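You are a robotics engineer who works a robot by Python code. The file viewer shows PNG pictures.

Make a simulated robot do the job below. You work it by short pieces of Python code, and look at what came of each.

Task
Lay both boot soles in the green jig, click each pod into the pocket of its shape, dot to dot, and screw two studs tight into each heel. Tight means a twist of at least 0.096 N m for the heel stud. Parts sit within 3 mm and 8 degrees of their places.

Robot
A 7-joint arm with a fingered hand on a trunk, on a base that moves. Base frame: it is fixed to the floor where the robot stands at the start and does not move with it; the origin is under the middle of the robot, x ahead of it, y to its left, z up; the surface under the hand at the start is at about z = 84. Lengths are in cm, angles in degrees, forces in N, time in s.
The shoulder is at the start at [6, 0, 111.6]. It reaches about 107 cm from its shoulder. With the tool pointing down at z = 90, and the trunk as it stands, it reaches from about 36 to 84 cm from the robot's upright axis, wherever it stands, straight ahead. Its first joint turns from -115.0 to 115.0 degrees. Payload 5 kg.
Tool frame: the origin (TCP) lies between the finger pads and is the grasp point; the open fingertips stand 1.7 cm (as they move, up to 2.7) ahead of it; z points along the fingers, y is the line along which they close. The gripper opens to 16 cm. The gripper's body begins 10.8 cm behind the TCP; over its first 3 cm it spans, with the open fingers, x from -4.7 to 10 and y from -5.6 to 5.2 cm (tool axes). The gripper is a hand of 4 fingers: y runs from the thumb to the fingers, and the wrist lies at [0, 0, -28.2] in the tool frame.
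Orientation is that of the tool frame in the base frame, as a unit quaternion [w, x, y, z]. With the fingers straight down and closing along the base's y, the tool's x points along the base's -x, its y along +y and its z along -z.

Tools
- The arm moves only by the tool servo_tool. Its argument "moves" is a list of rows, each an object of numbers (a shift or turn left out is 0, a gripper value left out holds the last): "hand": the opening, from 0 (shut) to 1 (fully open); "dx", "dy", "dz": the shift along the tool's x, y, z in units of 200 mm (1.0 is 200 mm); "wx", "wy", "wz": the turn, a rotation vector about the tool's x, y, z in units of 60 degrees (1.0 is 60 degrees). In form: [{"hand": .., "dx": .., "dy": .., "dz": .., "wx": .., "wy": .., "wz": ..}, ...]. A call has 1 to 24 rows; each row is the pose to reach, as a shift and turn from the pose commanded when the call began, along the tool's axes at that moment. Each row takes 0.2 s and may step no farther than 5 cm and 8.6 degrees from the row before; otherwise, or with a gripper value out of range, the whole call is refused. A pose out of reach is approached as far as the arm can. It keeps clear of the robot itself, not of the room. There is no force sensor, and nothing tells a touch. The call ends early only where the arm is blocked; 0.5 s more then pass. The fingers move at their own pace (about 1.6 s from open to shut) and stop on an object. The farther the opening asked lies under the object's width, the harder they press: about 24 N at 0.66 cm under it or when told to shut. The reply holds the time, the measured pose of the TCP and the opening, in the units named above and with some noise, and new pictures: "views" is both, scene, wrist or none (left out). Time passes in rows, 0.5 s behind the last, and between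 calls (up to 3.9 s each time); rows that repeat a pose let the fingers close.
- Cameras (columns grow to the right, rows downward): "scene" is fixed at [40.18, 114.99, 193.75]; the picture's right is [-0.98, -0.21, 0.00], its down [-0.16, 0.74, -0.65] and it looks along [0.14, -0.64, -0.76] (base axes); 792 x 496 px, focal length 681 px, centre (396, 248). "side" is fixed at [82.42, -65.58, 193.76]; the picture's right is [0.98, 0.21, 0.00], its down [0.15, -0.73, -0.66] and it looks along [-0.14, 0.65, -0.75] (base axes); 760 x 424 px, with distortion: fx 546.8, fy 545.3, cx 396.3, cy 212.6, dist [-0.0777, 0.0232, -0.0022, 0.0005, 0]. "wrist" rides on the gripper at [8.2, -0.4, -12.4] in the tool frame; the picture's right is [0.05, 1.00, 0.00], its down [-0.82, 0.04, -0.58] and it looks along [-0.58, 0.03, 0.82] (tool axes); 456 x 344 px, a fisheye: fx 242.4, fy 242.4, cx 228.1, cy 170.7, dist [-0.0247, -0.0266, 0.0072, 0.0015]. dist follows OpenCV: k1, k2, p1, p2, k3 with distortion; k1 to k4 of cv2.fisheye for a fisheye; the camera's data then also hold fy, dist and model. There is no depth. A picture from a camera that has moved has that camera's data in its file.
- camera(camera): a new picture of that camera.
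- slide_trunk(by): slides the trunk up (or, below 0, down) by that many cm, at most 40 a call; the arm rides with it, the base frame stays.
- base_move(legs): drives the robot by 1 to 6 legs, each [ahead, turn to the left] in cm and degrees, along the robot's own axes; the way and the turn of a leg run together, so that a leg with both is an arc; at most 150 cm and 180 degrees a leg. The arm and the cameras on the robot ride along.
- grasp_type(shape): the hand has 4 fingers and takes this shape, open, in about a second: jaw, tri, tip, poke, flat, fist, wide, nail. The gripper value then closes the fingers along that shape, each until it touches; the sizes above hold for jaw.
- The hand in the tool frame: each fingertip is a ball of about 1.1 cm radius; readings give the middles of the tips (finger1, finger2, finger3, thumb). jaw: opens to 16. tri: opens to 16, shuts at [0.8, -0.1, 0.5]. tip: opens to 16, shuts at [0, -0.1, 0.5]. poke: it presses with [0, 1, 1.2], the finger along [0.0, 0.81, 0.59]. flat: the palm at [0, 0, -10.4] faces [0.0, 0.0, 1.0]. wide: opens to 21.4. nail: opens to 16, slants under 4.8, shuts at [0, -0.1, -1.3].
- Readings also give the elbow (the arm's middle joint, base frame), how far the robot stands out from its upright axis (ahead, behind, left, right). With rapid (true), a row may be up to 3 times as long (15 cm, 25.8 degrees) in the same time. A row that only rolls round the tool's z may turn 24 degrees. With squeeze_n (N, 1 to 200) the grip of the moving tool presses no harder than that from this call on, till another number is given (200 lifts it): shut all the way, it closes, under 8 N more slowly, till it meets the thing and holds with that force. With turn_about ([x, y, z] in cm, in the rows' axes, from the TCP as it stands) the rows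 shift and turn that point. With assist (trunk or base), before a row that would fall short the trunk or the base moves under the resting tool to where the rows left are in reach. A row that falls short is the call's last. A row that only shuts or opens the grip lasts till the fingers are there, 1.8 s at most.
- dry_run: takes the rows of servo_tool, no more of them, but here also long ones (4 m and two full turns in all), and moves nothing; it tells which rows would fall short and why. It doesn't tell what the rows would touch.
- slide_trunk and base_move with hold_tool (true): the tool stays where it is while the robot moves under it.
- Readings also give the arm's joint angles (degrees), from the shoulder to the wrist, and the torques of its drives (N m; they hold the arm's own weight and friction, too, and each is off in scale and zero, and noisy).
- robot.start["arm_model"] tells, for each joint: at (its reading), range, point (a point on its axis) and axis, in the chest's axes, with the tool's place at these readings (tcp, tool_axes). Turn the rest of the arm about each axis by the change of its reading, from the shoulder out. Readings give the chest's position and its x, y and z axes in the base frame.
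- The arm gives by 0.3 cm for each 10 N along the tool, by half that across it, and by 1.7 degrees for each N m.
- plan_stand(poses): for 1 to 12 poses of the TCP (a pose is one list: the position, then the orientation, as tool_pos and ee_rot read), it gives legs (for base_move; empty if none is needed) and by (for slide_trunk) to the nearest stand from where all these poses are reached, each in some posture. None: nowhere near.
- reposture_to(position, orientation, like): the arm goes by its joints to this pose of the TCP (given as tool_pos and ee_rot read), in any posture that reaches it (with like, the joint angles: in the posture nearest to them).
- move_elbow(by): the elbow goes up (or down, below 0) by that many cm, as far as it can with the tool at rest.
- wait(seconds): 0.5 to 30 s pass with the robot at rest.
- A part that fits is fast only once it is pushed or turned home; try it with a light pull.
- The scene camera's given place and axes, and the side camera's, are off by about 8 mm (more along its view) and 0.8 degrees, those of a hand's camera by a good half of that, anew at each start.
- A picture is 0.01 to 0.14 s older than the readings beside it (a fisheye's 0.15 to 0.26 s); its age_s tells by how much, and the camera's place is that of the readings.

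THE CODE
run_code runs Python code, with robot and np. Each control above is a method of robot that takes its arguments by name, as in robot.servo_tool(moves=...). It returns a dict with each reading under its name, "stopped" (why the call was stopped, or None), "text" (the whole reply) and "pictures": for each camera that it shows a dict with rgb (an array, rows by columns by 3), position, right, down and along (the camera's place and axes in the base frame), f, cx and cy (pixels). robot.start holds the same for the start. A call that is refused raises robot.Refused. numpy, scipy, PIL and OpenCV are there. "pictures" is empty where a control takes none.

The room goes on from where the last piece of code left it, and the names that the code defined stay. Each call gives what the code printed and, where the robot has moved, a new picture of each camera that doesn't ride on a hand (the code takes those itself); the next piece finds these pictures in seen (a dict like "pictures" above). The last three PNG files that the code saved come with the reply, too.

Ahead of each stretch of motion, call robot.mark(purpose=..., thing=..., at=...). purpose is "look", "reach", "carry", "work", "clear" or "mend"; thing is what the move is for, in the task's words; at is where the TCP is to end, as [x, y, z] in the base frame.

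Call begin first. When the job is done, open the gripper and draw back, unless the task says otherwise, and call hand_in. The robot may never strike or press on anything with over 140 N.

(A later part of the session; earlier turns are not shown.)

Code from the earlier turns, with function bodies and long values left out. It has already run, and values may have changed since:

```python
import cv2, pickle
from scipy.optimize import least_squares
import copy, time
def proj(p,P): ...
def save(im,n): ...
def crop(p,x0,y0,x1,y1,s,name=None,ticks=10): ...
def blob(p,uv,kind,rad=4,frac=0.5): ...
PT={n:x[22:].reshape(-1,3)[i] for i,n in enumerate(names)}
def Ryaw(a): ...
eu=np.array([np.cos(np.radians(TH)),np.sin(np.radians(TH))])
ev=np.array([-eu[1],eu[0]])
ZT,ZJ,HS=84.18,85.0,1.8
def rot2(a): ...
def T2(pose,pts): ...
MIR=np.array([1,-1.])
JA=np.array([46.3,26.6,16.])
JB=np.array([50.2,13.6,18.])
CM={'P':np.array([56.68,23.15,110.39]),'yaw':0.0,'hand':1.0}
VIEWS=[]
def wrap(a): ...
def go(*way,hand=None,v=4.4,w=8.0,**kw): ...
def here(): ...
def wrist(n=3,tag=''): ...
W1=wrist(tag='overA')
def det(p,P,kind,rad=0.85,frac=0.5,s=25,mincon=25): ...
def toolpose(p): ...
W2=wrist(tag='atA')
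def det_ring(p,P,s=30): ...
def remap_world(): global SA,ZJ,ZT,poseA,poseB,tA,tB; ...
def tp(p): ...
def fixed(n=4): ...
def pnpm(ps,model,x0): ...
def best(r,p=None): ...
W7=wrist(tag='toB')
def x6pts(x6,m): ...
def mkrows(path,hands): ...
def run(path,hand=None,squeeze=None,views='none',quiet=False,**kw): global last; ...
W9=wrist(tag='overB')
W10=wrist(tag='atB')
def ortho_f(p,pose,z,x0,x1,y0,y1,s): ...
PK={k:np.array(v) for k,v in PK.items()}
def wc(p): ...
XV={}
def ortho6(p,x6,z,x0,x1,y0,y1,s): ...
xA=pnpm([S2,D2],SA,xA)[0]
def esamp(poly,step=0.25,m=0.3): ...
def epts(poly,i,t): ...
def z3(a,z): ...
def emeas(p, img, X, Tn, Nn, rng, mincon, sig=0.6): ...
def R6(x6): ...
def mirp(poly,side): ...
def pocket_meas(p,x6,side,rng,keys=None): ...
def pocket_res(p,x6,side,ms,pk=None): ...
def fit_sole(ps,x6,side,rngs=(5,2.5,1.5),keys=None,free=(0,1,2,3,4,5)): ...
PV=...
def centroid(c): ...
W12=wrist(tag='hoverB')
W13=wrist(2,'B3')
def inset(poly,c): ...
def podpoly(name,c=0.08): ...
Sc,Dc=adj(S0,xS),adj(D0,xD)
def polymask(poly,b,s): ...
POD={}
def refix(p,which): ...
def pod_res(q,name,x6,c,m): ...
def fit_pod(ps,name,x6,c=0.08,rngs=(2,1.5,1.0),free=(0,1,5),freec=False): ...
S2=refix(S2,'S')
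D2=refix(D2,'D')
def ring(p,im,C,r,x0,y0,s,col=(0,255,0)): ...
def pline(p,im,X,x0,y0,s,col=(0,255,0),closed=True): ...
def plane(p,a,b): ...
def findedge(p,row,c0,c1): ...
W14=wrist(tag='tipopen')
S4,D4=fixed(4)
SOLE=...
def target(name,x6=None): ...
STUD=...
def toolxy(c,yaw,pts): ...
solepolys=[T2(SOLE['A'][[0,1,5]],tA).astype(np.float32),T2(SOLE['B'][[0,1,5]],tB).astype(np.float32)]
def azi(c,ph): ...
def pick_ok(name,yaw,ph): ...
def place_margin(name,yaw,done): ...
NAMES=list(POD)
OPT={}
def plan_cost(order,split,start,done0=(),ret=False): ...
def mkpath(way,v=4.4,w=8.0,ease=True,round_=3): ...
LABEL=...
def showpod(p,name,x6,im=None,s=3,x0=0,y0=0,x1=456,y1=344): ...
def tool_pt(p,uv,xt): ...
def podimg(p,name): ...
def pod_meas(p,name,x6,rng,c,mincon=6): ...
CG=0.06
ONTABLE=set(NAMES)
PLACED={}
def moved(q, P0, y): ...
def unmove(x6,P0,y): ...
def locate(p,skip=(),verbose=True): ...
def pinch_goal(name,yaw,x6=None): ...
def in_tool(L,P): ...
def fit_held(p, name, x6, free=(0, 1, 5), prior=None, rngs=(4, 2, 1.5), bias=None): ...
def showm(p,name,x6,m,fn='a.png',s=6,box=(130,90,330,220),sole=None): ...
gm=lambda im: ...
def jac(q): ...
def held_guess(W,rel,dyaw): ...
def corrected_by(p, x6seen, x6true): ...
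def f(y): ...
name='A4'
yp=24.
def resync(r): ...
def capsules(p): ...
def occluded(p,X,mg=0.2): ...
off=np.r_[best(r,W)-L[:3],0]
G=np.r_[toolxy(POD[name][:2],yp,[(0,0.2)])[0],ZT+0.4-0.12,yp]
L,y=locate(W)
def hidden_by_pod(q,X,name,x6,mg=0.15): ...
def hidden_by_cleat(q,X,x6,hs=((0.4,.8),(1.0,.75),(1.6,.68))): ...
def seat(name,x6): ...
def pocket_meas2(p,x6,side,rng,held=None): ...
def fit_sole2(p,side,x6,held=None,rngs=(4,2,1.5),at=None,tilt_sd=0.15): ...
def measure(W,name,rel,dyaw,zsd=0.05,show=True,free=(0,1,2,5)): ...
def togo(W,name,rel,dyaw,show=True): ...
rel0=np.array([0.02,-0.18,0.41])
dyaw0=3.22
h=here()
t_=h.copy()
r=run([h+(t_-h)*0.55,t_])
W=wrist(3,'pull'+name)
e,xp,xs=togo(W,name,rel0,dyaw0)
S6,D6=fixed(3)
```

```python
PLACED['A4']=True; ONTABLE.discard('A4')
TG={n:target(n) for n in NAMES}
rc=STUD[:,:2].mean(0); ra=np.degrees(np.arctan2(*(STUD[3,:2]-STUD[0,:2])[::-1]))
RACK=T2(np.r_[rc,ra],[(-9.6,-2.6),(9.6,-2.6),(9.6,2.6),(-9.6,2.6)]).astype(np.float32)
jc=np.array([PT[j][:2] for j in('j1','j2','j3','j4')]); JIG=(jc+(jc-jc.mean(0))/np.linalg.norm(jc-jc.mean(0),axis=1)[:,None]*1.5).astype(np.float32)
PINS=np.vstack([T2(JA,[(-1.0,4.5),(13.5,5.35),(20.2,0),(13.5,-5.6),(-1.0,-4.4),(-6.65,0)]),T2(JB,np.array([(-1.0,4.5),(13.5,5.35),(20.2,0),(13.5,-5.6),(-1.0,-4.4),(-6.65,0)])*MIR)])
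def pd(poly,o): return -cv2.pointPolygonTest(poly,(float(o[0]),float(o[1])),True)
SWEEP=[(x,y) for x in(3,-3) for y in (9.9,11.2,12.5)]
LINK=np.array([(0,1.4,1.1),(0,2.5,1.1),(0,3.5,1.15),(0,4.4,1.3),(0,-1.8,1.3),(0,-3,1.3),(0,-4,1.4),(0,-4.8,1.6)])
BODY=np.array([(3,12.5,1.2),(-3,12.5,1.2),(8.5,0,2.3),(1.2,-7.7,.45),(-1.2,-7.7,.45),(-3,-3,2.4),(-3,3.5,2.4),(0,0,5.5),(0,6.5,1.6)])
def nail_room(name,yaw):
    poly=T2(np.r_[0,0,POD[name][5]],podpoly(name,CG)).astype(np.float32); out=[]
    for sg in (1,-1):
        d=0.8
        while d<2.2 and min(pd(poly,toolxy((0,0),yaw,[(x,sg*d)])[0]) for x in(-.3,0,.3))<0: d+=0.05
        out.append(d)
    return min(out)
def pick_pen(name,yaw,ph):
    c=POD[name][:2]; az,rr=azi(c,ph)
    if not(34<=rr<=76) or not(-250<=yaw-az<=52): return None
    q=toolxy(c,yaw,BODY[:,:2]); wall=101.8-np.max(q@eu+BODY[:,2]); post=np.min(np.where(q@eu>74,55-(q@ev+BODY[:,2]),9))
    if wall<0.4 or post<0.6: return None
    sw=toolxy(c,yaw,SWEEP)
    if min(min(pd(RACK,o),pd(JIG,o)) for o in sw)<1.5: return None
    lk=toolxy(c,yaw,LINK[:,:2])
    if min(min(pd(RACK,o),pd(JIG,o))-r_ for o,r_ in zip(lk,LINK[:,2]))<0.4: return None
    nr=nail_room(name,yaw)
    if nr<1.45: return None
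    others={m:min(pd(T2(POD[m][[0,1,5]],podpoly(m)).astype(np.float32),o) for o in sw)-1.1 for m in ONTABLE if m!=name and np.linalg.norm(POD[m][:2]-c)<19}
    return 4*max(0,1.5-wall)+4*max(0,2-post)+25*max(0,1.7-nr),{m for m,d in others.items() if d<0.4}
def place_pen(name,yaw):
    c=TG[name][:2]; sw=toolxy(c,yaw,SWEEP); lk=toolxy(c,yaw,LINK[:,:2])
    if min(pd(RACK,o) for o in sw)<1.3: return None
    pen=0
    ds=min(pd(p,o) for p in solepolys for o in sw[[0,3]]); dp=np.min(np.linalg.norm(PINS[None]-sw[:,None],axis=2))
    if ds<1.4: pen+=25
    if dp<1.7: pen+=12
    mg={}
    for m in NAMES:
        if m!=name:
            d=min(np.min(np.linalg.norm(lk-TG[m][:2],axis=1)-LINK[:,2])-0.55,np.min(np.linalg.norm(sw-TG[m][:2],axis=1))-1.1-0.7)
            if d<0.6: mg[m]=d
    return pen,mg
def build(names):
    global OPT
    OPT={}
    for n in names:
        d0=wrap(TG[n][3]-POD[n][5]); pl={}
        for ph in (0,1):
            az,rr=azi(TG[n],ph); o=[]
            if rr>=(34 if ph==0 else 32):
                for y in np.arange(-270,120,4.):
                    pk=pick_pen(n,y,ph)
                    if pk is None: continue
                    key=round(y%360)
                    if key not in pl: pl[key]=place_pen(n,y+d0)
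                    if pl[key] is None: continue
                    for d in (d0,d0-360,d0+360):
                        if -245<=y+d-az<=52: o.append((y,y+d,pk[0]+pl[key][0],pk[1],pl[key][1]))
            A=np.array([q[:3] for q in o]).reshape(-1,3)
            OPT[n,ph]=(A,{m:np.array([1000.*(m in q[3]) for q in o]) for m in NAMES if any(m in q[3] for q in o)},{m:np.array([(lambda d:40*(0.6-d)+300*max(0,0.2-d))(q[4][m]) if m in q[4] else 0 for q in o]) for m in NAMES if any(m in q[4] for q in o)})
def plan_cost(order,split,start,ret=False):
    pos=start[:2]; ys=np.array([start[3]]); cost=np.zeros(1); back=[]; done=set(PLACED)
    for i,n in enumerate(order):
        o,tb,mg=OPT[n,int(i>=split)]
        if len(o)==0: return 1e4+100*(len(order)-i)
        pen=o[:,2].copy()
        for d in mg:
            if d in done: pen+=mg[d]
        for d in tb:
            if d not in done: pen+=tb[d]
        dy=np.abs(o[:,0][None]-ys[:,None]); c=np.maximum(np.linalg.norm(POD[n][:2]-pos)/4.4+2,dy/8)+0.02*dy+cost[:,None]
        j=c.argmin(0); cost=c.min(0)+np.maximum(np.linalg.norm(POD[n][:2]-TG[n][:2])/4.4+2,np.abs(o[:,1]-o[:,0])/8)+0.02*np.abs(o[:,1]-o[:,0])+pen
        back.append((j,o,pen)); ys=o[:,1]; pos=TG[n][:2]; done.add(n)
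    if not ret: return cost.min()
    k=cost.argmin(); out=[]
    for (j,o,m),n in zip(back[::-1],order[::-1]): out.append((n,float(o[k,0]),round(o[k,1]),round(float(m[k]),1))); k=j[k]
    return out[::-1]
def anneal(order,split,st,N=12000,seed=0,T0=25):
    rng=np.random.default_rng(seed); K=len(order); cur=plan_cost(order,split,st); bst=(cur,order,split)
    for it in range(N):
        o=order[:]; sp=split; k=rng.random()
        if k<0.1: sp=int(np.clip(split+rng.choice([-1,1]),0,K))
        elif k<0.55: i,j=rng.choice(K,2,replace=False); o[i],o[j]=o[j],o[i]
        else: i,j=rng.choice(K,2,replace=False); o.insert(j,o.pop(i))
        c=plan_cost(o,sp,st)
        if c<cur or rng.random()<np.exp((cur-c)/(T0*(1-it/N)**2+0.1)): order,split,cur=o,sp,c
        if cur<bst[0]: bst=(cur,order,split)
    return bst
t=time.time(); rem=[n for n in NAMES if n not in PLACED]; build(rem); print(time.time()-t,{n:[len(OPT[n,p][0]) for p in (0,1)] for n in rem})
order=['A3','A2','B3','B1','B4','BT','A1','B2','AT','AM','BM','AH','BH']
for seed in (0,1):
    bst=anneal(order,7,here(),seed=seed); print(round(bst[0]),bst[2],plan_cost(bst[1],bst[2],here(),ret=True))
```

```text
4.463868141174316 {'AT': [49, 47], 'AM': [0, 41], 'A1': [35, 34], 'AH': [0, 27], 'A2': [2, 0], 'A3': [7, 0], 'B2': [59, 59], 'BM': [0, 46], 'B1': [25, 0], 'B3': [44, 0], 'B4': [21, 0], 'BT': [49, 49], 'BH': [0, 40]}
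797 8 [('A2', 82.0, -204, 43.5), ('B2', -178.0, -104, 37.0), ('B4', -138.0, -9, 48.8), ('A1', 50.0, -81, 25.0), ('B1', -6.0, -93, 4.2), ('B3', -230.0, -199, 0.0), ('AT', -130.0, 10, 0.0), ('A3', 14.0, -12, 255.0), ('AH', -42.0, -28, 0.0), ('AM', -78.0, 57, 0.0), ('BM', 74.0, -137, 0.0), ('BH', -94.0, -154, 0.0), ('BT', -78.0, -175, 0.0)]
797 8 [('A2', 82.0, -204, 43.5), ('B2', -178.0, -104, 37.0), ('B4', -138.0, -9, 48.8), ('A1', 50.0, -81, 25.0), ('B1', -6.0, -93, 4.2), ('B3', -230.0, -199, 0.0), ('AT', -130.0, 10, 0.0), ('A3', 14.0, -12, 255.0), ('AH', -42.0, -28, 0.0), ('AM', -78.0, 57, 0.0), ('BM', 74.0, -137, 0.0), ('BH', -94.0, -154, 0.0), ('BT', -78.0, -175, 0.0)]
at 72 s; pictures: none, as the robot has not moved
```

```python
def place_pen(name,yaw):
    c=TG[name][:2]; sw=toolxy(c,yaw,SWEEP); lk=toolxy(c,yaw,LINK[:,:2])
    if np.min(np.linalg.norm(STUD[None,:,:2]-sw[:,None],axis=2))<2.4: return None
    pen=0; low=sw[[0,3]]
    dr=min(pd(RACK,o) for o in low); ds=min(pd(p,o) for p in solepolys for o in low); dp=np.min(np.linalg.norm(PINS[None]-low[:,None],axis=2))
    if dr<0.9: pen+=40
    if ds<1.4: pen+=150
    if dp<1.6: pen+=60
    mg={}
    for m in NAMES:
        if m!=name:
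            d=min(np.min(np.linalg.norm(lk-TG[m][:2],axis=1)-LINK[:,2])-0.55,np.min(np.linalg.norm(sw-TG[m][:2],axis=1))-1.1-0.7)
            if d<0.6: mg[m]=d
    return pen,mg
for n in ('A3','A2'):
    d0=wrap(TG[n][3]-POD[n][5])
    for y in (np.arange(-4,44,4.) if n=='A3' else np.arange(70,104,4.)):
        pp=place_pen(n,y+d0); print(n,y,round(y+d0),pick_pen(n,y,0),round(nail_room(n,y),2),None if pp is None else (pp[0],{k:round(float(v),2) for k,v in pp[1].items()}))
build(rem)
for seed in (0,1):
    bst=anneal(order,7,here(),seed=seed,T0=60); print(round(bst[0]),bst[2],plan_cost(bst[1],bst[2],here(),ret=True))
```

```text
A3 -4.0 -30 None 1.75 (0, {'A2': -0.9})
A3 0.0 -26 None 1.9 (0, {'A2': -0.95})
A3 4.0 -22 (np.float64(2.4655424972686433), set()) 2.0 (0, {'A2': -0.89})
A3 8.0 -18 (0, set()) 1.95 (0, {'A2': -0.73, 'A4': 0.57})
A3 12.0 -14 (0, set()) 2.05 (0, {'A2': -0.5, 'A4': 0.27})
A3 16.0 -10 (0, set()) 2.0 (0, {'A2': -0.23, 'A4': -0.04})
A3 20.0 -6 (0, set()) 1.95 (0, {'A2': 0.07, 'A4': -0.36})
A3 24.0 -2 (0, set()) 1.9 (0, {'A2': 0.39, 'A4': -0.67})
A3 28.0 2 (0, set()) 1.8 (0, {'A4': -0.98})
A3 32.0 6 (0, set()) 1.75 (0, {'A4': -1.29})
A3 36.0 10 (0, set()) 1.75 (0, {'A4': -1.58})
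A3 40.0 14 (np.float64(0.0603807859531571), set()) 1.7 (0, {'A4': -1.8})
A2 70.0 144 None 1.95 (150, {'A3': -0.6})
A2 74.0 148 None 1.85 (150, {'A3': -0.8})
A2 78.0 152 (np.float64(8.597135757518998), set()) 1.75 (150, {'A3': -0.93, 'BM': -0.03})
A2 82.0 156 (np.float64(6.545299131012513), set()) 1.7 (150, {'A3': -0.94, 'BM': -0.79})
A2 86.0 160 None 1.65 (150, {'A1': 0.5, 'A3': -0.85, 'BM': -1.02})
A2 90.0 164 None 1.6 (150, {'A1': 0.23, 'A3': -0.66, 'BM': -0.42})
A2 94.0 168 None 1.55 (150, {'A1': -0.05, 'A3': -0.41, 'BM': 0.41})
A2 98.0 172 None 1.5 (150, {'A1': -0.32, 'A3': -0.13, 'B2': 0.02})
A2 102.0 176 None 1.5 (150, {'A1': -0.6, 'A3': 0.18, 'B2': -0.53, 'B1': 0.37})
1065 6 [('A2', 82.0, -204, 156.5), ('B4', -138.0, -9, 173.8), ('A3', 14.0, -12, 255.0), ('B1', -6.0, -93, 4.2), ('BT', -86.0, -183, 0.0), ('B3', -150.0, -119, 0.0), ('BH', -110.0, -170, 0.0), ('AM', -110.0, 25, 0.0), ('A1', 90.0, -41, 49.4), ('BM', 26.0, -185, 0.0), ('AT', -142.0, -2, 0.0), ('AH', 30.0, 44, 2.5), ('B2', 98.0, -188, 22.1)]
1065 6 [('A2', 82.0, -204, 156.5), ('B4', -138.0, -9, 173.8), ('A3', 14.0, -12, 255.0), ('B1', -6.0, -93, 4.2), ('BT', -86.0, -183, 0.0), ('B3', -150.0, -119, 0.0), ('BH', -110.0, -170, 0.0), ('AM', -110.0, 25, 0.0), ('A1', 90.0, -41, 49.4), ('BM', 26.0, -185, 0.0), ('AT', -142.0, -2, 0.0), ('AH', 30.0, 44, 2.5), ('B2', 98.0, -188, 22.1)]
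at 72 s; pictures: none, as the robot has not moved
```

```python
def ranges(ys):
    ys=sorted(ys); out=[]
    for y in ys:
        if out and y-out[-1][1]<=4.1: out[-1][1]=y
        else: out.append([y,y])
    return [(round(a),round(b)) for a,b in out]
for n in rem:
    d0=wrap(TG[n][3]-POD[n][5]); pp={y:place_pen(n,y) for y in np.arange(-180,180,4.)}
    good={y:v for y,v in pp.items() if v is not None and v[0]<=40}
    pk=[wrap(y+d0) for y in np.arange(-270,120,4.) if any(pick_pen(n,y,ph) is not None for ph in (0,1))]
    print(n,'d',round(d0),'pickable->',ranges(set(np.round(pk))),'\n   place ok',ranges([y for y,v in good.items() if v[0]==0]),'rack',ranges([y for y,v in good.items() if v[0]==40]))
    for m in NAMES:
        bad=[y for y,v in good.items() if v[1].get(m,1)<0.3]
        if bad: print('      blocked by',m,ranges(bad))
```

```text
AT d 140 pickable-> [(-178, -102), (-46, 90), (134, 178)] 
   place ok [(-128, -96), (0, 44)] rack [(-92, -88), (-4, -4)]
      blocked by A3 [(-128, -88), (36, 44)]
      blocked by A4 [(-88, -88)]
AM d 135 pickable-> [(-179, -119), (13, 177)] 
   place ok [(-20, 68)] rack []
      blocked by A2 [(64, 68)]
A1 d -131 pickable-> [(-173, -37)] 
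   place ok [(-52, 68), (168, 168)] rack []
      blocked by AM [(-52, -40)]
      blocked by A2 [(-16, 44), (168, 168)]
      blocked by A3 [(-52, -40)]
      blocked by A4 [(36, 68)]
AH d 14 pickable-> [(-128, -100), (-56, -24), (44, 80)] 
   place ok [(-28, 168)] rack []
A2 d 74 pickable-> [(152, 156)] 
   place ok [(-4, 40)] rack []
      blocked by A1 [(-4, 40)]
A3 d -26 pickable-> [(-24, 12)] 
   place ok [(-128, -112), (-28, 68)] rack [(-108, -100), (-32, -32)]
      blocked by AT [(-128, -100), (36, 68)]
      blocked by A1 [(-100, -100)]
      blocked by A2 [(-32, -4)]
      blocked by A4 [(-12, 44)]
B2 d 74 pickable-> [(-120, 180)] 
   place ok [(-180, -140), (172, 176)] rack []
      blocked by B1 [(-180, -140), (172, 176)]
BM d 149 pickable-> [(-177, -105), (-49, -13), (-5, 59), (71, 107), (175, 179)] 
   place ok [(-180, -128), (144, 176)] rack []
      blocked by B2 [(144, 148)]
B1 d -87 pickable-> [(-93, 3)] 
   place ok [(-180, -96), (44, 44), (144, 176)] rack []
      blocked by B2 [(-180, -132), (44, 44), (168, 176)]
      blocked by BM [(-104, -96)]
      blocked by B3 [(-104, -96)]
      blocked by B4 [(144, 176)]
B3 d 31 pickable-> [(-179, -103), (1, 65), (137, 177)] 
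   place ok [(-180, -16), (144, 176)] rack []
      blocked by B2 [(-140, -100)]
      blocked by B1 [(-108, -48)]
      blocked by B4 [(-180, -136), (168, 176)]
      blocked by BT [(-180, -180), (-56, -16), (144, 176)]
B4 d 129 pickable-> [(-177, -165), (-9, -5), (119, 179)] 
   place ok [(-180, -40), (176, 176)] rack []
      blocked by B2 [(-104, -40)]
      blocked by B1 [(-48, -40)]
      blocked by B3 [(-180, -136), (176, 176)]
      blocked by BT [(-124, -64)]
BT d -97 pickable-> [(-179, -103), (-7, 77), (121, 177)] 
   place ok [(-180, -20), (168, 176)] rack []
      blocked by B3 [(-56, -20), (168, 176)]
      blocked by B4 [(-128, -60)]
BH d -60 pickable-> [(-178, -98), (30, 90), (134, 178)] 
   place ok [(-180, -120), (44, 176)] rack []
at 72 s; pictures: none, as the robot has not moved
```

```python
def pick_pen(name,yaw,ph,x6=None,table=None):
    x6=POD[name] if x6 is None else x6
    c=x6[:2]; az,rr=azi(c,ph); hi=60 if rr<58 else 52
    if not(34<=rr<=76) or not(-250<=yaw-az<=hi): return None
    q=toolxy(c,yaw,BODY[:,:2]); wall=101.8-np.max(q@eu+BODY[:,2]); post=np.min(np.where(q@eu>74,55-(q@ev+BODY[:,2]),9))
    if wall<0.4 or post<0.6: return None
    sw=toolxy(c,yaw,SWEEP)
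    if min(min(pd(RACK,o),pd(JIG,o)) for o in sw)<1.5: return None
    lk=toolxy(c,yaw,LINK[:,:2])
    if min(min(pd(RACK,o),pd(JIG,o))-r_ for o,r_ in zip(lk,LINK[:,2]))<0.4: return None
    nr=nail_room(name,yaw+POD[name][5]-x6[5])
    if nr<1.45: return None
    others={m for m in (ONTABLE if table is None else table) if m!=name and (np.min(np.linalg.norm(sw-POD[m][:2],axis=1))<2.3 or np.min(np.linalg.norm(lk-POD[m][:2],axis=1))<2.6)}
    return 4*max(0,1.5-wall)+4*max(0,2-post)+25*max(0,1.7-nr),others
def build(names):
    global OPT
    OPT={}
    for n in names:
        d0=wrap(TG[n][3]-POD[n][5]); pl={}
        for ph in (0,1):
            az,rr=azi(TG[n],ph); o=[]
            if rr>=(34 if ph==0 else 32):
                for y in np.arange(-270,120,3.):
                    pk=pick_pen(n,y,ph)
                    if pk is None: continue
                    if n=='A2' and POD[n][1]>65:
                        for yy in (5,17,29): q=place_pen(n,yy); o.append((y,yy,pk[0]+q[0],pk[1],q[1]))
                        continue
                    key=round(y%360)
                    if key not in pl: pl[key]=place_pen(n,y+d0)
                    if pl[key] is None: continue
                    for d in (d0,d0-360,d0+360):
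                        if -248<=y+d-az<=56: o.append((y,y+d,pk[0]+pl[key][0],pk[1],pl[key][1]))
            A=np.array([q[:3] for q in o]).reshape(-1,3)
            OPT[n,ph]=(A,{m:np.array([1000.*(m in q[3]) for q in o]) for m in NAMES if any(m in q[3] for q in o)},{m:np.array([(lambda d:40*(0.6-d)+300*max(0,0.2-d))(q[4][m]) if m in q[4] else 0 for q in o]) for m in NAMES if any(m in q[4] for q in o)})
build(rem)
order=['A3','B2','B1','B4','A2','B3','BT','A1','AT','AM','BM','AH','BH']
for seed in (0,1,2):
    bst=anneal(order,6,here(),seed=seed,T0=40); PLAN=plan_cost(bst[1],bst[2],here(),ret=True); print(round(bst[0]),bst[2],PLAN)
```

```text
422 8 [('B2', 108.0, -178, 2.5), ('AT', -141.0, -1, 0.0), ('B1', -6.0, -93, 4.2), ('A3', 6.0, -20, 0.8), ('A2', 81.0, 29, 7.1), ('A1', 99.0, -32, 0.0), ('B4', 60.0, -171, 0.0), ('B3', -231.0, -200, 0.0), ('AM', -123.0, 12, 0.0), ('AH', -36.0, -22, 0.0), ('BM', 63.0, -148, 0.0), ('BH', -96.0, -156, 0.0), ('BT', -81.0, -178, 0.0)]
422 8 [('B2', 108.0, -178, 2.5), ('AT', -141.0, -1, 0.0), ('B1', -6.0, -93, 4.2), ('A3', 6.0, -20, 0.8), ('A2', 81.0, 29, 7.1), ('A1', 99.0, -32, 0.0), ('B4', 60.0, -171, 0.0), ('B3', -231.0, -200, 0.0), ('AM', -123.0, 12, 0.0), ('AH', -36.0, -22, 0.0), ('BM', 63.0, -148, 0.0), ('BH', -96.0, -156, 0.0), ('BT', -81.0, -178, 0.0)]
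426 8 [('B2', 108.0, -178, 2.5), ('B1', -6.0, -93, 4.2), ('A3', 6.0, -20, 0.8), ('B4', 60.0, -171, 0.0), ('B3', -231.0, -200, 0.0), ('AT', -141.0, -1, 0.0), ('A2', 81.0, 29, 7.1), ('A1', 99.0, -32, 0.0), ('AH', -42.0, -28, 0.0), ('AM', -78.0, 57, 0.0), ('BM', 66.0, -145, 0.0), ('BH', -93.0, -153, 0.0), ('BT', -81.0, -178, 0.0)]
at 72 s; pictures: none, as the robot has not moved
```

```python
PLAN=[('B2',108.,-178),('B1',-6.,-93),('A3',6.,-20),('B4',60.,-171),('B3',-231.,-200),('AT',-141.,-1),('A2',81.,29),('A1',99.,-32)]
OPEN=0.12; SCREWED=[]
def hand_spheres(holding):
    s=[(x,y,z,1.1) for x in(3,-3) for y,z in ((12.5,-1.47),(11.2,-0.45),(10,0.27))[:3 if holding else 1]]
    s+=[(0,2,-1.2,1.15),(0,3.2,-1.6,1.1),(0,4.4,-2,1.3),(0,-2.3,-1.4,1.35),(0,-3.5,-1.7,1.3),(0,-4.7,-2.1,1.55),(0,-6.7,-5.6,1.5),(8.5,0,-12.4,2.3),(-3,-3,-12,2.4),(-3,3.5,-12,2.4)]
    if holding: s+=[(x,y,0.25,0.2) for x,y in((2.5,0),(-2.5,0),(0,2.5),(0,-2.5))]
    return np.array(s,float)
def clearance(path,holding,skip=(),trim=(1.6,1.6)):
    S=hand_spheres(holding); cyl=[(n,POD[n][:2],0.65,ZT+1.62) for n in ONTABLE if n not in skip]+[(n,TG[n][:2],0.65,ZJ+3.05) for n in PLACED if n not in skip]+[('stud',s[:2],0.85,87.2) for s in STUD]+[('stud',s,0.85,ZJ+HS+1.7) for s in SCREWED]
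    pts=np.vstack([here(),path]); pts=np.vstack([pts[:-1]+(pts[1:]-pts[:-1])*t for t in(0,.33,.67)]+[pts[-1:]]); worst=(9,)
    for q in pts:
        P=q[:3]+S[:,:3]@Ryaw(q[3]).T; near=(np.linalg.norm(q[:3]-CM['P'])<trim[0]) or (np.linalg.norm(q[:3]-path[-1][:3])<trim[1])
        c=[(101.8-np.max(P[:,:2]@eu+S[:,3]),'wall'),(np.min(np.where(P[:,:2]@eu>74,55-P[:,:2]@ev-S[:,3],9)),'poster')]
        for n,xy,r_,top in cyl:
            c.append((np.min(np.hypot(np.maximum(np.linalg.norm(P[:,:2]-xy,axis=1)-r_,0),np.maximum(P[:,2]-top,0))-S[:,3]),n))
        if not near:
            for nm,poly,top in (('soleA',solepolys[0],ZJ+HS),('soleB',solepolys[1],ZJ+HS),('rack',RACK,85.4)):
                k=P[:,2]-S[:,3]<top+2
                if k.any(): c.append((min(np.hypot(max(pd(poly,p),0),max(p[2]-top,0))-r_ for p,r_ in zip(P[k],S[k,3])),nm))
        m=min(c)
        if m[0]<worst[0]: worst=(round(float(m[0]),2),m[1],q.round(1).tolist())
    return worst
def arc(goal,holding,skip=(),zs=(91.5,93,95),need=0.55):
    h=here(); bestp=None
    for zt in zs:
        way=[np.r_[h[:2],zt,h[3]],np.r_[goal[:2],zt+0.5,goal[3]],goal] if h[2]<zt-1 else [np.r_[goal[:2],zt+0.5,goal[3]],goal]
        p=mkpath(way); c=clearance(p,holding,skip)
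        if bestp is None or c[0]>bestp[1][0]+0.05: bestp=(p,c)
        if c[0]>=need: break
    print('path rows',len(bestp[0]),'clearance',bestp[1]); return bestp
def drypath(p):
    k=np.unique(np.linspace(0,len(p)-1,min(len(p),20)).round().astype(int)); t=robot.dry_run(moves=mkrows(p[k],[CM['hand']]*len(k)))['text']
    if 'every row' not in t: print(t)
    return 'every row' in t
def release(down=0.35):
    robot.mark(purpose='clear',thing=LABEL[name],at=list(CM['P']+[0,0,4]))
    h=here()-[0,0,down,0]; return run([h,h],hand=[0.0,OPEN],quiet=True)
def reach(nm,yaw,hover=3.2,need=0.55):
    global name,yp,W,G,off
    prev=name; c=POD[nm][:2]
    G=np.r_[toolxy(c,yaw,[(0,0.12)])[0],ZT+0.33,yaw]
    p,cl=arc(G+[0,0,hover,0],False,skip=[prev,nm],need=need)
    assert cl[0]>0.3 and drypath(p)
    name,yp=nm,yaw
    robot.mark(purpose='reach',thing=LABEL[name],at=list(G[:3]))
    r=run(p,hand=OPEN); W=wrist(3,'over'+name); L,y=locate(W); off=np.r_[best(r,W)-L[:3],0]; print('off',off.round(2),'goal-L',(G-L).round(2))
def descend():
    global W,L,y
    t=G+off; r=go(t+[0,0,0.9,0],t,v=1.1)
    W=wrist(3,'at'+name); L,y=locate(W); rel=in_tool(L,POD[name]); print('pod in tool',rel.round(2),'tips',r['fingertips'][1],r['fingertips'][3],'J2',r['joint torques'][1])
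    save(showpod(W,name,unmove(POD[name],toolpose(W)[0],y),im=crop(gm(W['rgb']),140,110,320,220,5),s=5,x0=140,y0=110),'a.png'); return rel
release(); reach('B2',108.); rel=descend()
```

```text
path rows 16 clearance (4.15, 'AM', [49.4, 56.2, 87.4, 108.0])
t 76.9 cmd [49.36 56.21 87.4 ] 108.0 meas-cmd [-0.12 -0.04  0.  ] 0.07 tilt [-0.09  0.07] grip 2.04 J [0.1, 27.8, 23.6, 117.3, -28.9, 44.3, -138.6] 
locate [('AH', 71), ('AM', 131), ('B2', 98), ('BM', 33), ('A1', 62)] [ 0.11 -0.15 -0.11  0.01 -0.11  0.03  0.13 -0.  ] sd [0.01 0.01 0.02]
off [-0.04  0.07  0.13  0.  ] goal-L [ 0.04  0.02 -3.14 -0.1 ]
t 78.1 cmd [49.32 56.27 84.32] 108.0 meas-cmd [-0.02 -0.07  0.31] 0.07 tilt [-0.09  0.07] grip 2.04 J [-1.3, 31.2, 22.1, 117.6, -30.1, 40.3, -135.5] 
locate [('AH', 17), ('AM', 131), ('B2', 58), ('BM', 17), ('A1', 62)] [ 0.23 -0.16 -0.02 -0.03  0.09  0.1   0.12  0.5 ] sd [0.01 0.01 0.02]
pod in tool [-0.12 -0.17  0.62] tips [-0.09, 1.94, -1.16] [-0.06, -2.35, -1.4] J2 -23.89
at 78 s; pictures: scene, side, a.png
```

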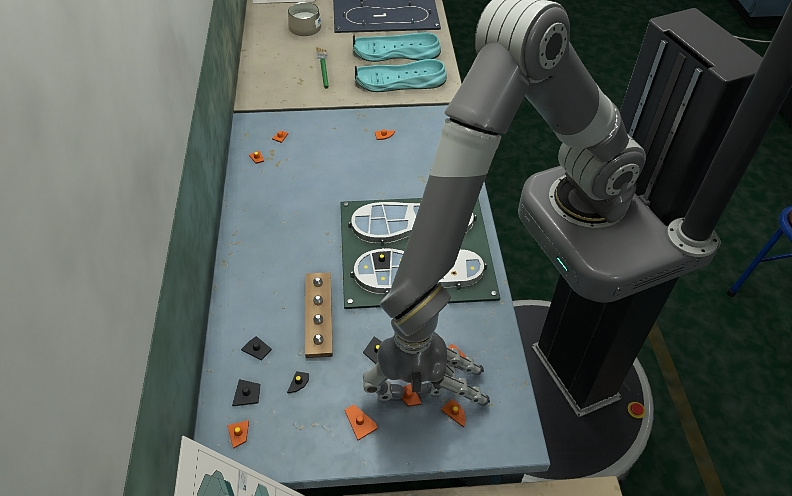

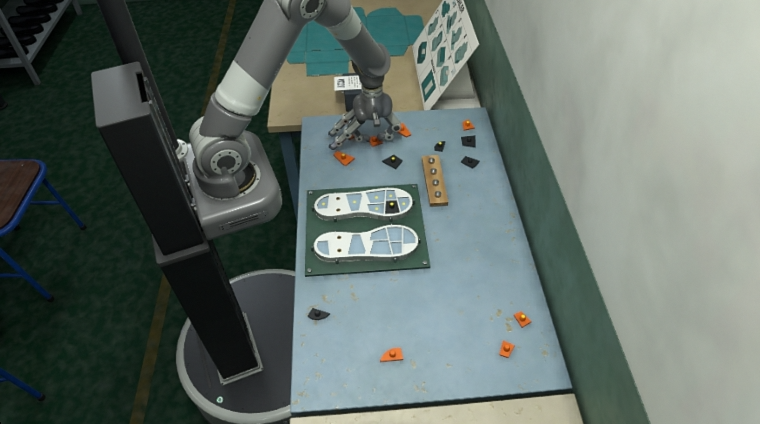

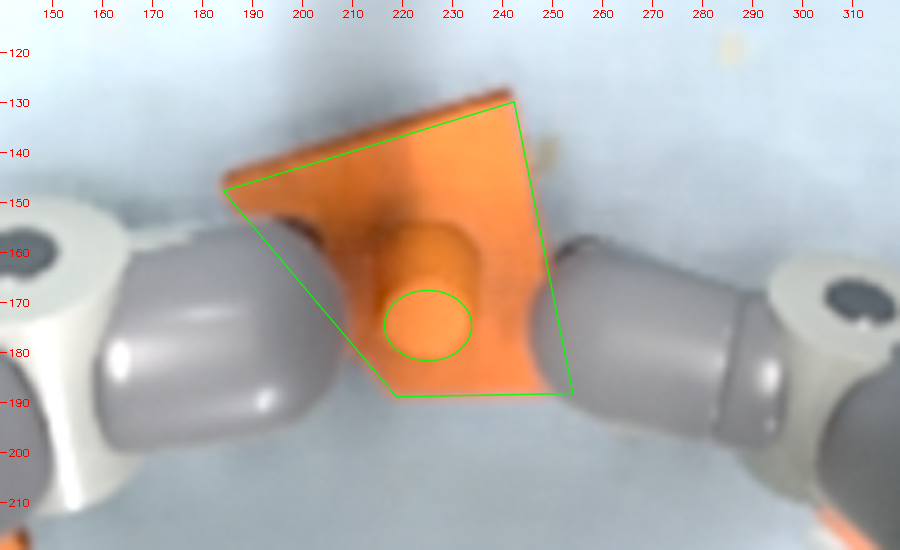

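```python
def grab(corr=(0,0,0),hand0=None):
    global W,rel0,dyaw0,xp
    h=here(); t=h+np.r_[corr,0]; rows=[]; hs=[]
    if np.linalg.norm(corr)>0.02:
        rows+=[h+(t-h)*[1,1,.4,1],t]; hs+=[CM['hand'] if hand0 is None else hand0]*2
    rows+=[t]; hs+=[0.0]
    r=run(rows,hand=hs,squeeze=5)
    Wg=wrist(2,'grip'+name); Lg,yg=locate(Wg,skip=[name],verbose=False); zt=Lg[2]-ZT
    print('table in tool at grip',round(zt,2),'tips',r['fingertips'][1],r['fingertips'][3],'J2',r['joint torques'][1])
    robot.mark(purpose='carry',thing=LABEL[name],at=list(TG[name][:3]+[0,0,0.45]))
    z0=best(r,Wg)[2]; t=here(); t[2]=z0
    r=run([t+[0,0,0.45,0],t+[0,0,1.2,0],t+[0,0,2.0,0],t+[0,0,2.5,0]])
    W=wrist(3,'lift'+name); return inhand(W,np.array([0.0,-0.17,0.42]),wrap(POD[name][5]-Lg[3]))
def inhand(W,rel,dyaw,fn='a.png',rngs=(4,2,1.5),prior=(.2,.15,.05,2,2,3)):
    global rel0,dyaw0,xp
    x6,inf,m=fit_held(W,name,held_guess(W,rel,dyaw),free=(0,1,2,3,4,5),prior=[.2,.15,.4,4,4,3],rngs=rngs)
    g6=held_guess(W,rel,dyaw); print('  free fit',((x6[:3]-toolpose(W)[0])@toolpose(W)[1]).round(2),(x6-g6)[3:].round(1),inf['res'],inf['sd'])
    xp,inf,m=fit_held(W,name,g6,free=(0,1,2,5),prior=prior,rngs=rngs)
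    rel0=(xp[:3]-toolpose(W)[0])@toolpose(W)[1]; dyaw0=wrap(xp[5]-tp(W)[3]); print('  in hand',rel0.round(2),round(dyaw0,2),inf,'grip',last['grip_width'])
    im=crop(gm(W['rgb']),140,105,320,220,5); showpod(W,name,xp,im=im,s=5,x0=140,y0=105)
    for u,v in m[3]: cv2.circle(im,(int((u-140+.5)*5),int((v-105+.5)*5)),1,(255,255,0),-1)
    save(im,fn); return inf
corr=Ryaw(yp)@np.array([rel[0],rel[1]+0.12,rel[2]-0.3]); print(corr.round(2))
inf=grab(corr,hand0=0.097)
```

```text
[ 0.01  0.13 -0.32]
t 79.3 cmd [49.33 56.41 84.  ] 108.0 meas-cmd [-0.29 -0.15  0.25] 0.07 tilt [-1.05 -0.09] grip 1.33 J [-0.9, 32.0, 22.4, 116.9, -29.8, 41.0, -136.3] 
table in tool at grip 0.3 tips [0.05, 1.4, -1.47] [-0.01, -1.91, -1.54] J2 -21.91
t 80.6 cmd [49.33 56.41 86.79] 108.0 meas-cmd [-0.04 -0.04 -0.1 ] 0.07 tilt [-0.09  0.07] grip 0.89 J [-0.1, 28.7, 23.5, 117.3, -29.4, 43.5, -137.6] 
  free fit [ 0.04 -0.17  0.51] [ 1.7 -0.7 -1.1] 0.08 [0.04, 0.08, 0.13, 2.71, 1.1, 1.18]
  in hand [ 0.08 -0.15  0.44] -165.0 {'n': 47, 'edges': [5, 2, 26, 14], 'res': 0.13, 'b': 0.21, 'sd': [0.02, 0.03, 0.05, 0.54]} grip 0.89
at 81 s; pictures: scene, side, a.png
```

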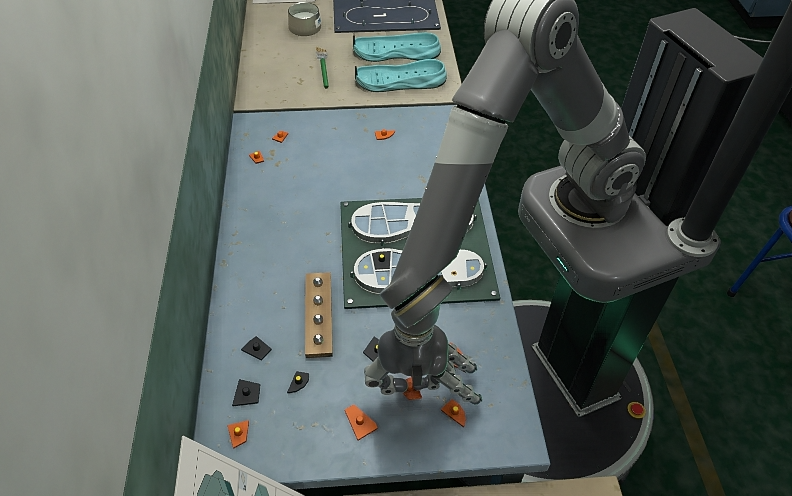

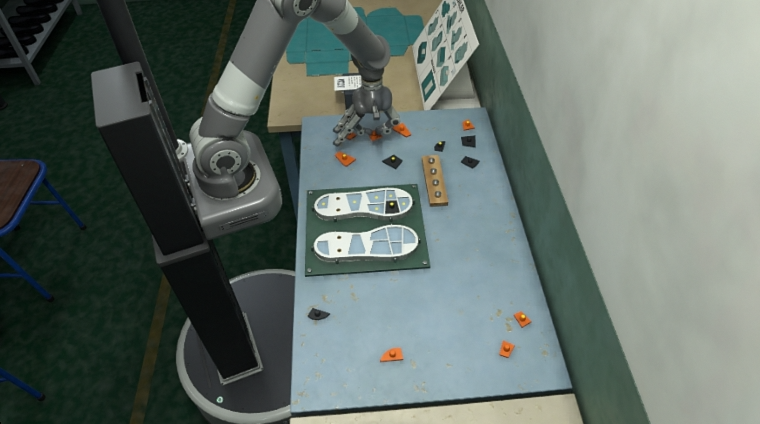

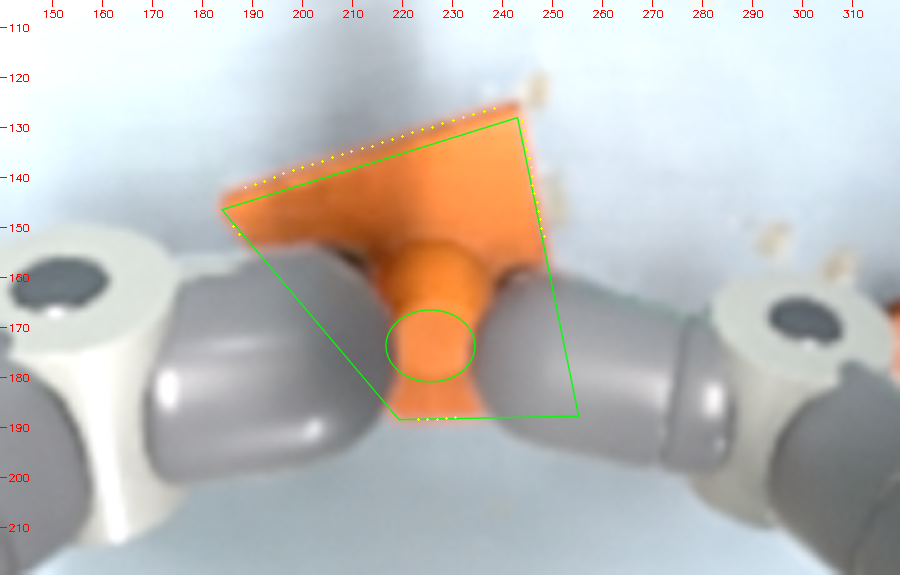

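```python
def arc(goal,holding,skip=(),zs=(91.5,93,95),need=0.55):
    h=here(); bestp=None
    for zt in zs:
        way=[np.r_[h[:2],zt,h[3]],np.r_[goal[:2],zt+0.5,goal[3]],goal] if h[2]<zt-1 else [np.r_[goal[:2],zt+0.5,goal[3]],goal]
        for w in (8.,10,12,14,16,18):
            p=mkpath(way,w=w)
            if len(p)<=24: break
        c=clearance(p,holding,skip)
        if bestp is None or c[0]>bestp[1][0]+0.05: bestp=(p,c)
        if c[0]>=need: break
    print('path rows',len(bestp[0]),'clearance',bestp[1]); return bestp
def isfast(p): return bool(np.max(np.abs(np.diff(np.r_[CM['yaw'],p[:,3]])))>8.3)
def runp(p,**kw):
    if isfast(p): kw['rapid']=True
    return run(p,**kw)
def carry(yguess,hover=0.85,need=0.3):
    global W,e,xp,xs
    T=target(name); yq=yguess+wrap(T[3]-dyaw0-yguess); Gp=np.r_[T[:3]-Ryaw(yq)@rel0,yq]
    p,cl=arc(Gp+[0,0,hover,0],True,skip=[name]); assert cl[0]>need and drypath(p)
    ONTABLE.discard(name)
    r=runp(p); W=wrist(3,'hov'+name); assert r['grip_width']>0.4
    old=(rel0.copy(),dyaw0); inhand(W,rel0,dyaw0,fn='b.png',rngs=(1.8,1.3),prior=(.06,.06,.04,2,2,0.7)); print('  change',(rel0-old[0]).round(2),round(dyaw0-old[1],2))
    e,xp,xs=togo(W,name,rel0,dyaw0)
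carry(-178)
```

```text
path rows 22 clearance (1.05, 'AT', [49.3, 56.4, 86.8, 108.0])
t 85.2 cmd [59.7  18.64 87.37] -178.5 meas-cmd [-0.01 -0.01  0.07] 0.29 tilt [ 0.   -0.23] grip 0.89 J [6.1, 17.1, -29.2, 135.7, 7.3, 35.0, 67.1] 
  free fit [ 0.11 -0.17  0.51] [ 3.7  0.1 -1.1] 0.24 [0.09, 0.04, 0.14, 3.32, 1.1, 1.37]
  in hand [ 0.14 -0.14  0.45] -164.92 {'n': 49, 'edges': [5, 3, 26, 15], 'res': 0.28, 'b': 0.35, 'sd': [0.03, 0.01, 0.04, 0.48]} grip 0.89
  change [0.07 0.01 0.01] 0.08
sole {'n': 311, 'res': 0.33, 'b': 0.16} TO GO [-0.13 -0.   -1.06 -0.5 ] (tool x,y [-0.13 -0.  ] ) track [-0.06  0.01  0.06] J2,J4 -17.16 -6.79
at 85 s; pictures: scene, side, b.png, a.png
```

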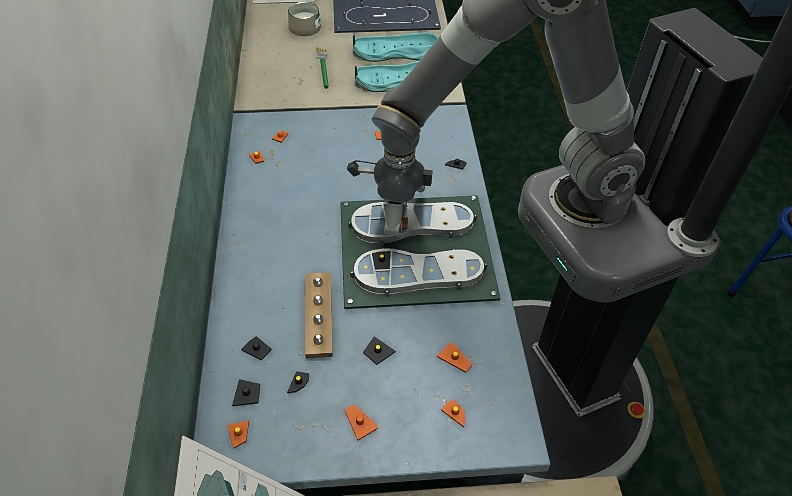

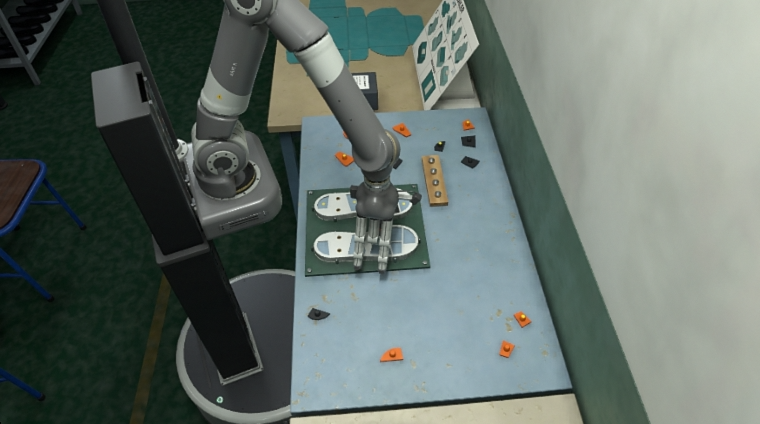

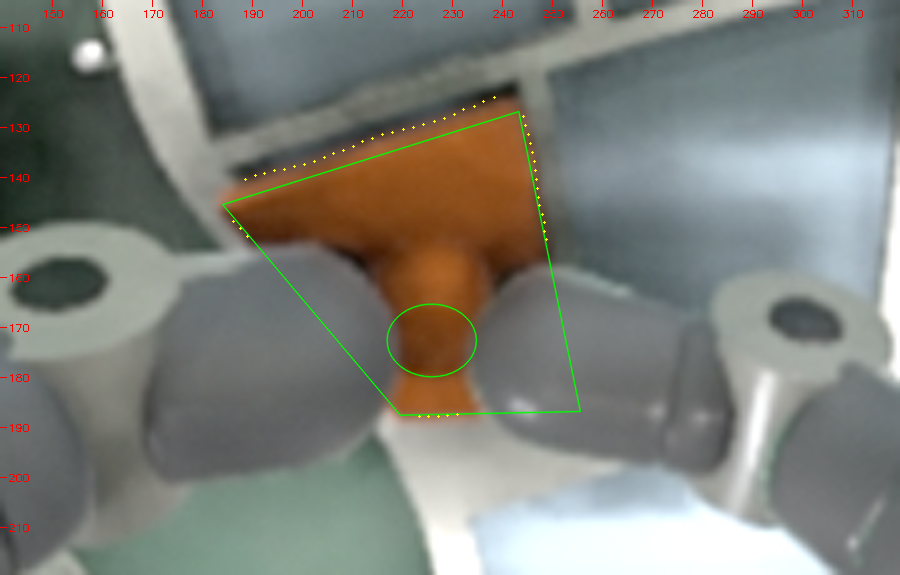

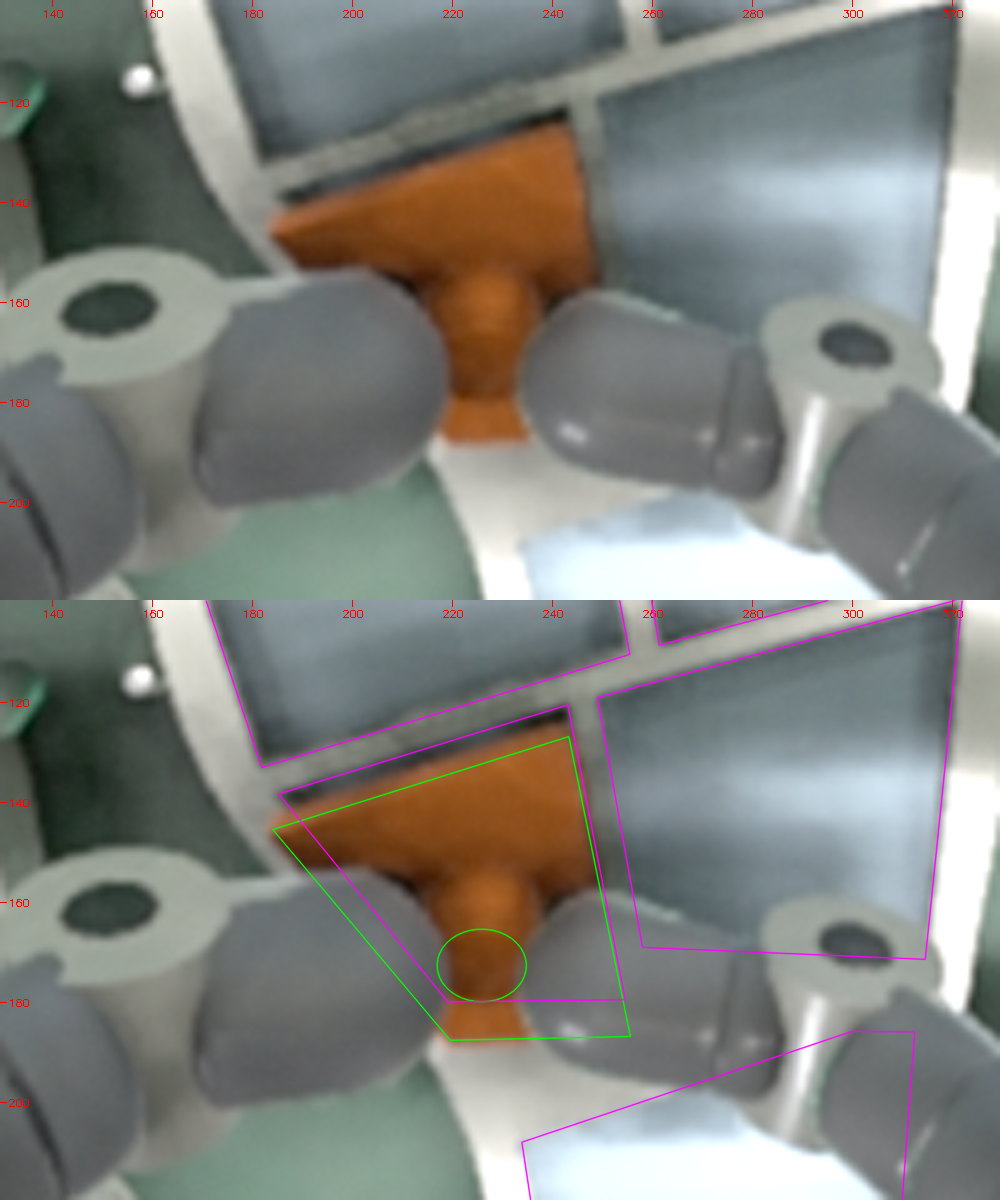

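```python
V={v['tag']:v for v in VIEWS}
def pocket_meas2(p,x6,side,rng,held=None,placed=None,step=0.2):
    q=wc(p); o=[]; R=R6(x6); img=np.minimum(p['rgb'][...,0],p['rgb'][...,2]).clip(0)
    for k in PK:
        poly=mirp(PK[k],side); i,t=esamp(poly,step); X,Tn,Nn=epts(poly,i,t); Xw=x6pts(x6,z3(X,HS)); Nw=R.apply(z3(Nn,0))
        u,n,ok,sc,st=emeas(q,img,Xw,R.apply(z3(Tn,0)),Nw,rng,5,sig=0.5)
        ok&=~occluded(p,Xw,0.25)
        if held is not None: ok&=~hidden_by_pod(q,Xw,*held)
        for nn in (PLACED if placed is None else placed):
            if nn[0]==side and p.get('model')=='fisheye': ok&=~hidden_by_cleat(q,Xw,seat(nn,x6))
        wall=-np.sum((proj(q,Xw-[0,0,0.4])-proj(q,Xw))*n,1)   # px of inner wall in view
        o.append((k,i[ok],t[ok],u[ok],n[ok],wall[ok]))
    return o
def pocket_res(p,x6,side,ms,pk=None):
    pk=pk or PK; X=np.vstack([epts(mirp(pk[m[0]],side),m[1],m[2])[0] for m in ms]); U=np.vstack([m[3] for m in ms]); N=np.vstack([m[4] for m in ms])
    return np.sum((proj(p,x6pts(x6,z3(X,HS)))-U)*N,1)
lv=lambda x:np.r_[x[:3],0,0,x[5]]
heldA4=lambda v:('A4',held_guess(v,np.array([0.02,-0.18,0.41]),3.22))
RV=[[W1,'A',lv(XV['overA']),None,[]],[W2,'A',lv(XV['atA']),None,[]],[V['hovA3'],'A',SOLE['A'].copy(),None,[]],[V['hovA4'],'A',SOLE['A'].copy(),heldA4(V['hovA4']),[]],[V['inA4'],'A',SOLE['A'].copy(),heldA4(V['inA4']),[]],
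    [W7,'A',lv(PV[9][2]),None,[]],[W9,'B',lv(PV[5][2]),None,[]],[W10,'B',lv(PV[6][2]),None,[]],[W14,'B',SOLE['B']+[0,0,.2,0,0,0],None,[]],[W14,'A',SOLE['A']+[0,0,.2,0,0,0],None,[]],[W,'B',lv(xs),('B2',xp),[]],[W13,'B',SOLE['B'].copy(),None,[]],[W12,'A',SOLE['A']+[-.1,0,.1,0,0,0],None,[]],
    [S2,'A',SOLE['A'].copy(),None,[]],[D2,'A',SOLE['A'].copy(),None,[]],[S4,'B',SOLE['B'].copy(),None,[]],[Dc,'B',PV[8][2].copy(),None,[]]]
keys=list(PK); sizes=[len(PK[k]) for k in keys]; PK0={k:v.copy() for k,v in PK.items()}
DOT=np.array([SA['a'+k][:2] for k in keys]); DOT0=DOT.copy()
def unpk(y): return dict(zip(keys,np.split(y.reshape(-1,2),np.cumsum(sizes)[:-1])))
from scipy.sparse import lil_matrix
bias=np.zeros(3); mt=np.zeros(2); zd=1.4
def biasf(b,wall): return b[0]+b[1]*np.clip(wall,0,1)+b[2]*np.clip(wall-1,0,2)/2
for it,rng in enumerate((4,2,1.5)):
    MS=[pocket_meas2(p,x,sd,rng if p.get('model')=='fisheye' else 1.2,h,pl,0.3) for p,sd,x,h,pl in RV]
    DS=[]
    for p,sd,x,h,pl in RV:
        o={}
        if sd=='A':
            for j,k in enumerate(keys):
                P=x6pts(x,np.r_[DOT[j],1.4])
                ringp=P+0.6*np.array([[1,0,0],[-1,0,0],[0,1,0],[0,-1,0.]])
                if occluded(p,ringp,0.2).any() or (h is not None and k in '34'): continue
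                d=det(wc(p),P,'yel')
                if d is not None and abs(d[1]-0.36)<0.05: o[j]=d[0]
        hs={}
        if p.get('model')=='fisheye':
            for sg in (1,-1):
                d=det_ring(wc(p),x6pts(x,[0,2.095*sg,1.8]))
                if d is not None and 0.5<d[1]<0.65: hs[sg]=d[0]
        DS.append((o,hs))
    nv=2*sum(sizes); o1=nv+14; o2=o1+6; QS=[wc(e_[0]) for e_ in RV]
    def f(y):
        pk=unpk(y[:nv]); dots=y[nv:o1].reshape(-1,2); b=y[o1:o1+3]; r=[]
        for j,((p,sd,x,h,pl),ms,(o,hs),q) in enumerate(zip(RV,MS,DS,QS)):
            x6=y[o2+6*j:o2+6*j+6]; fish=p.get('model')=='fisheye'; wall=np.concatenate([m[5] for m in ms])
            r.append((pocket_res(q,x6,sd,ms,pk)+(biasf(b,wall) if fish else 0))/(0.3 if fish else 0.8)/2)
            for k_,u in o.items(): r.append((proj(q,x6pts(x6,np.r_[dots[k_],y[o1+5]]))-u)/0.2)
            for sg,u in hs.items(): r.append((proj(q,x6pts(x6,[0,2.095*sg,1.8]))-u)/0.3)
            tl=(x6[3:5]-(rot2(p['cmd'][3]-x6[5])@y[o1+3:o1+5] if fish else 0)); r.append(tl/(0.12 if fish else 0.03))
            if not fish: r.append([(x6[2]-x[2])/0.02])
        r+=[(y[:nv]-np.concatenate([PK0[k].ravel() for k in keys]))/0.5,(dots-DOT0).ravel()/0.05,b/0.5,y[o1+3:o1+5]/0.3,[(y[o1+5]-1.4)/0.05]]
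        return np.concatenate(r)
    y0=np.r_[np.concatenate([PK[k].ravel() for k in keys]),DOT.ravel(),bias,mt,zd,np.concatenate([e_[2] for e_ in RV])]
    t=time.time(); s=least_squares(f,y0,loss='soft_l1',f_scale=0.7,max_nfev=7); yy=s.x
    PK=unpk(yy[:nv].copy()); DOT=yy[nv:o1].reshape(-1,2).copy(); bias=yy[o1:o1+3].copy(); mt=yy[o1+3:o1+5].copy(); zd=yy[o1+5]
    for j,e_ in enumerate(RV): e_[2]=yy[o2+6*j:o2+6*j+6].copy()
    print(it,round(time.time()-t),bias.round(2),mt.round(2),round(zd,2))
for j,k in enumerate(keys): print(k,(PK[k]-PK0[k]).round(2).tolist(),'cen-dot',(centroid(PK[k])-DOT[j]).round(2),(DOT[j]-DOT0[j]).round(2))
for (p,sd,x,h,pl),ms,q in zip(RV,MS,QS):
    rr=pocket_res(q,x,sd,ms)+biasf(bias,np.concatenate([m[5] for m in ms])); print(p.get('tag'),x.round(2),len(rr),np.mean(np.minimum(np.abs(rr),1.5)).round(2))
```

```text
0 12 [ 0.   -0.   -0.01] [0. 0.] 1.41
1 27 [-0.11 -0.03 -0.24] [0.15 0.02] 1.43
2 20 [-0.12 -0.03 -0.23] [0.15 0.02] 1.44
H [[0.01, 0.05], [-0.05, 0.02], [0.03, -0.04], [0.03, 0.0], [0.09, 0.0], [0.01, -0.01]] cen-dot [0.   0.01] [-0.    0.01]
M [[-0.0, 0.04], [0.01, 0.01], [0.05, -0.05], [0.06, 0.02], [0.07, 0.04]] cen-dot [ 0.   -0.01] [0.   0.02]
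1 [[0.01, 0.04], [0.04, -0.01], [0.11, -0.01], [0.1, 0.03]] cen-dot [0.01 0.  ] [0.   0.01]
2 [[0.03, 0.02], [0.03, -0.01], [0.1, -0.04], [0.1, 0.02]] cen-dot [ 0. -0.] [0.02 0.  ]
3 [[0.01, -0.0], [0.1, -0.01], [0.1, 0.04], [0.0, 0.04]] cen-dot [-0.  0.] [0. 0.]
4 [[0.03, 0.02], [0.02, -0.03], [0.07, -0.02], [0.1, -0.02], [0.1, 0.03]] cen-dot [ 0.   -0.01] [0. 0.]
T [[0.01, 0.03], [-0.01, -0.12], [0.07, -0.04], [0.09, -0.02], [0.09, -0.01], [0.1, 0.03]] cen-dot [-0.01 -0.02] [0.01 0.01]
overA [63.33 -2.59 83.72  0.09 -0.27 20.24] 299 0.14
atA [63.3  -2.54 83.72  0.15  0.04 20.21] 294 0.16
hovA3 [46.6  26.81 84.63  0.15  0.03 16.95] 169 0.12
hovA4 [46.58 26.76 84.74  0.15  0.05 17.04] 167 0.11
inA4 [46.5  26.89 84.83  0.18  0.11 16.61] 153 0.13
toB [46.63 26.75 84.61  0.08 -0.11 17.25] 136 0.08
overB [ 84.78  35.81  83.89   0.15   0.02 -76.99] 298 0.11
atB [ 84.62  35.78  83.96   0.16  -0.05 -76.9 ] 294 0.14
tipopen [50.68 13.89 84.83  0.12  0.08 16.52] 274 0.14
tipopen [46.62 26.87 84.9   0.19  0.02 17.11] 202 0.16
hovB2 [50.34 13.86 84.45 -0.16 -0.17 16.36] 207 0.13
B3 [50.53 14.01 84.67  0.15  0.02 16.4 ] 291 0.16
hoverB [46.39 26.69 84.6   0.17 -0.25 16.78] 80 0.38
None [46.58 26.88 84.69  0.    0.   16.96] 310 0.15
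None [46.6  26.85 84.69  0.   -0.   16.99] 310 0.15
None [50.62 13.87 84.69 -0.    0.   16.43] 290 0.2
None [ 84.76  35.76  83.87  -0.     0.   -76.82] 310 0.18
at 85 s; pictures: none, as the robot has not moved
```

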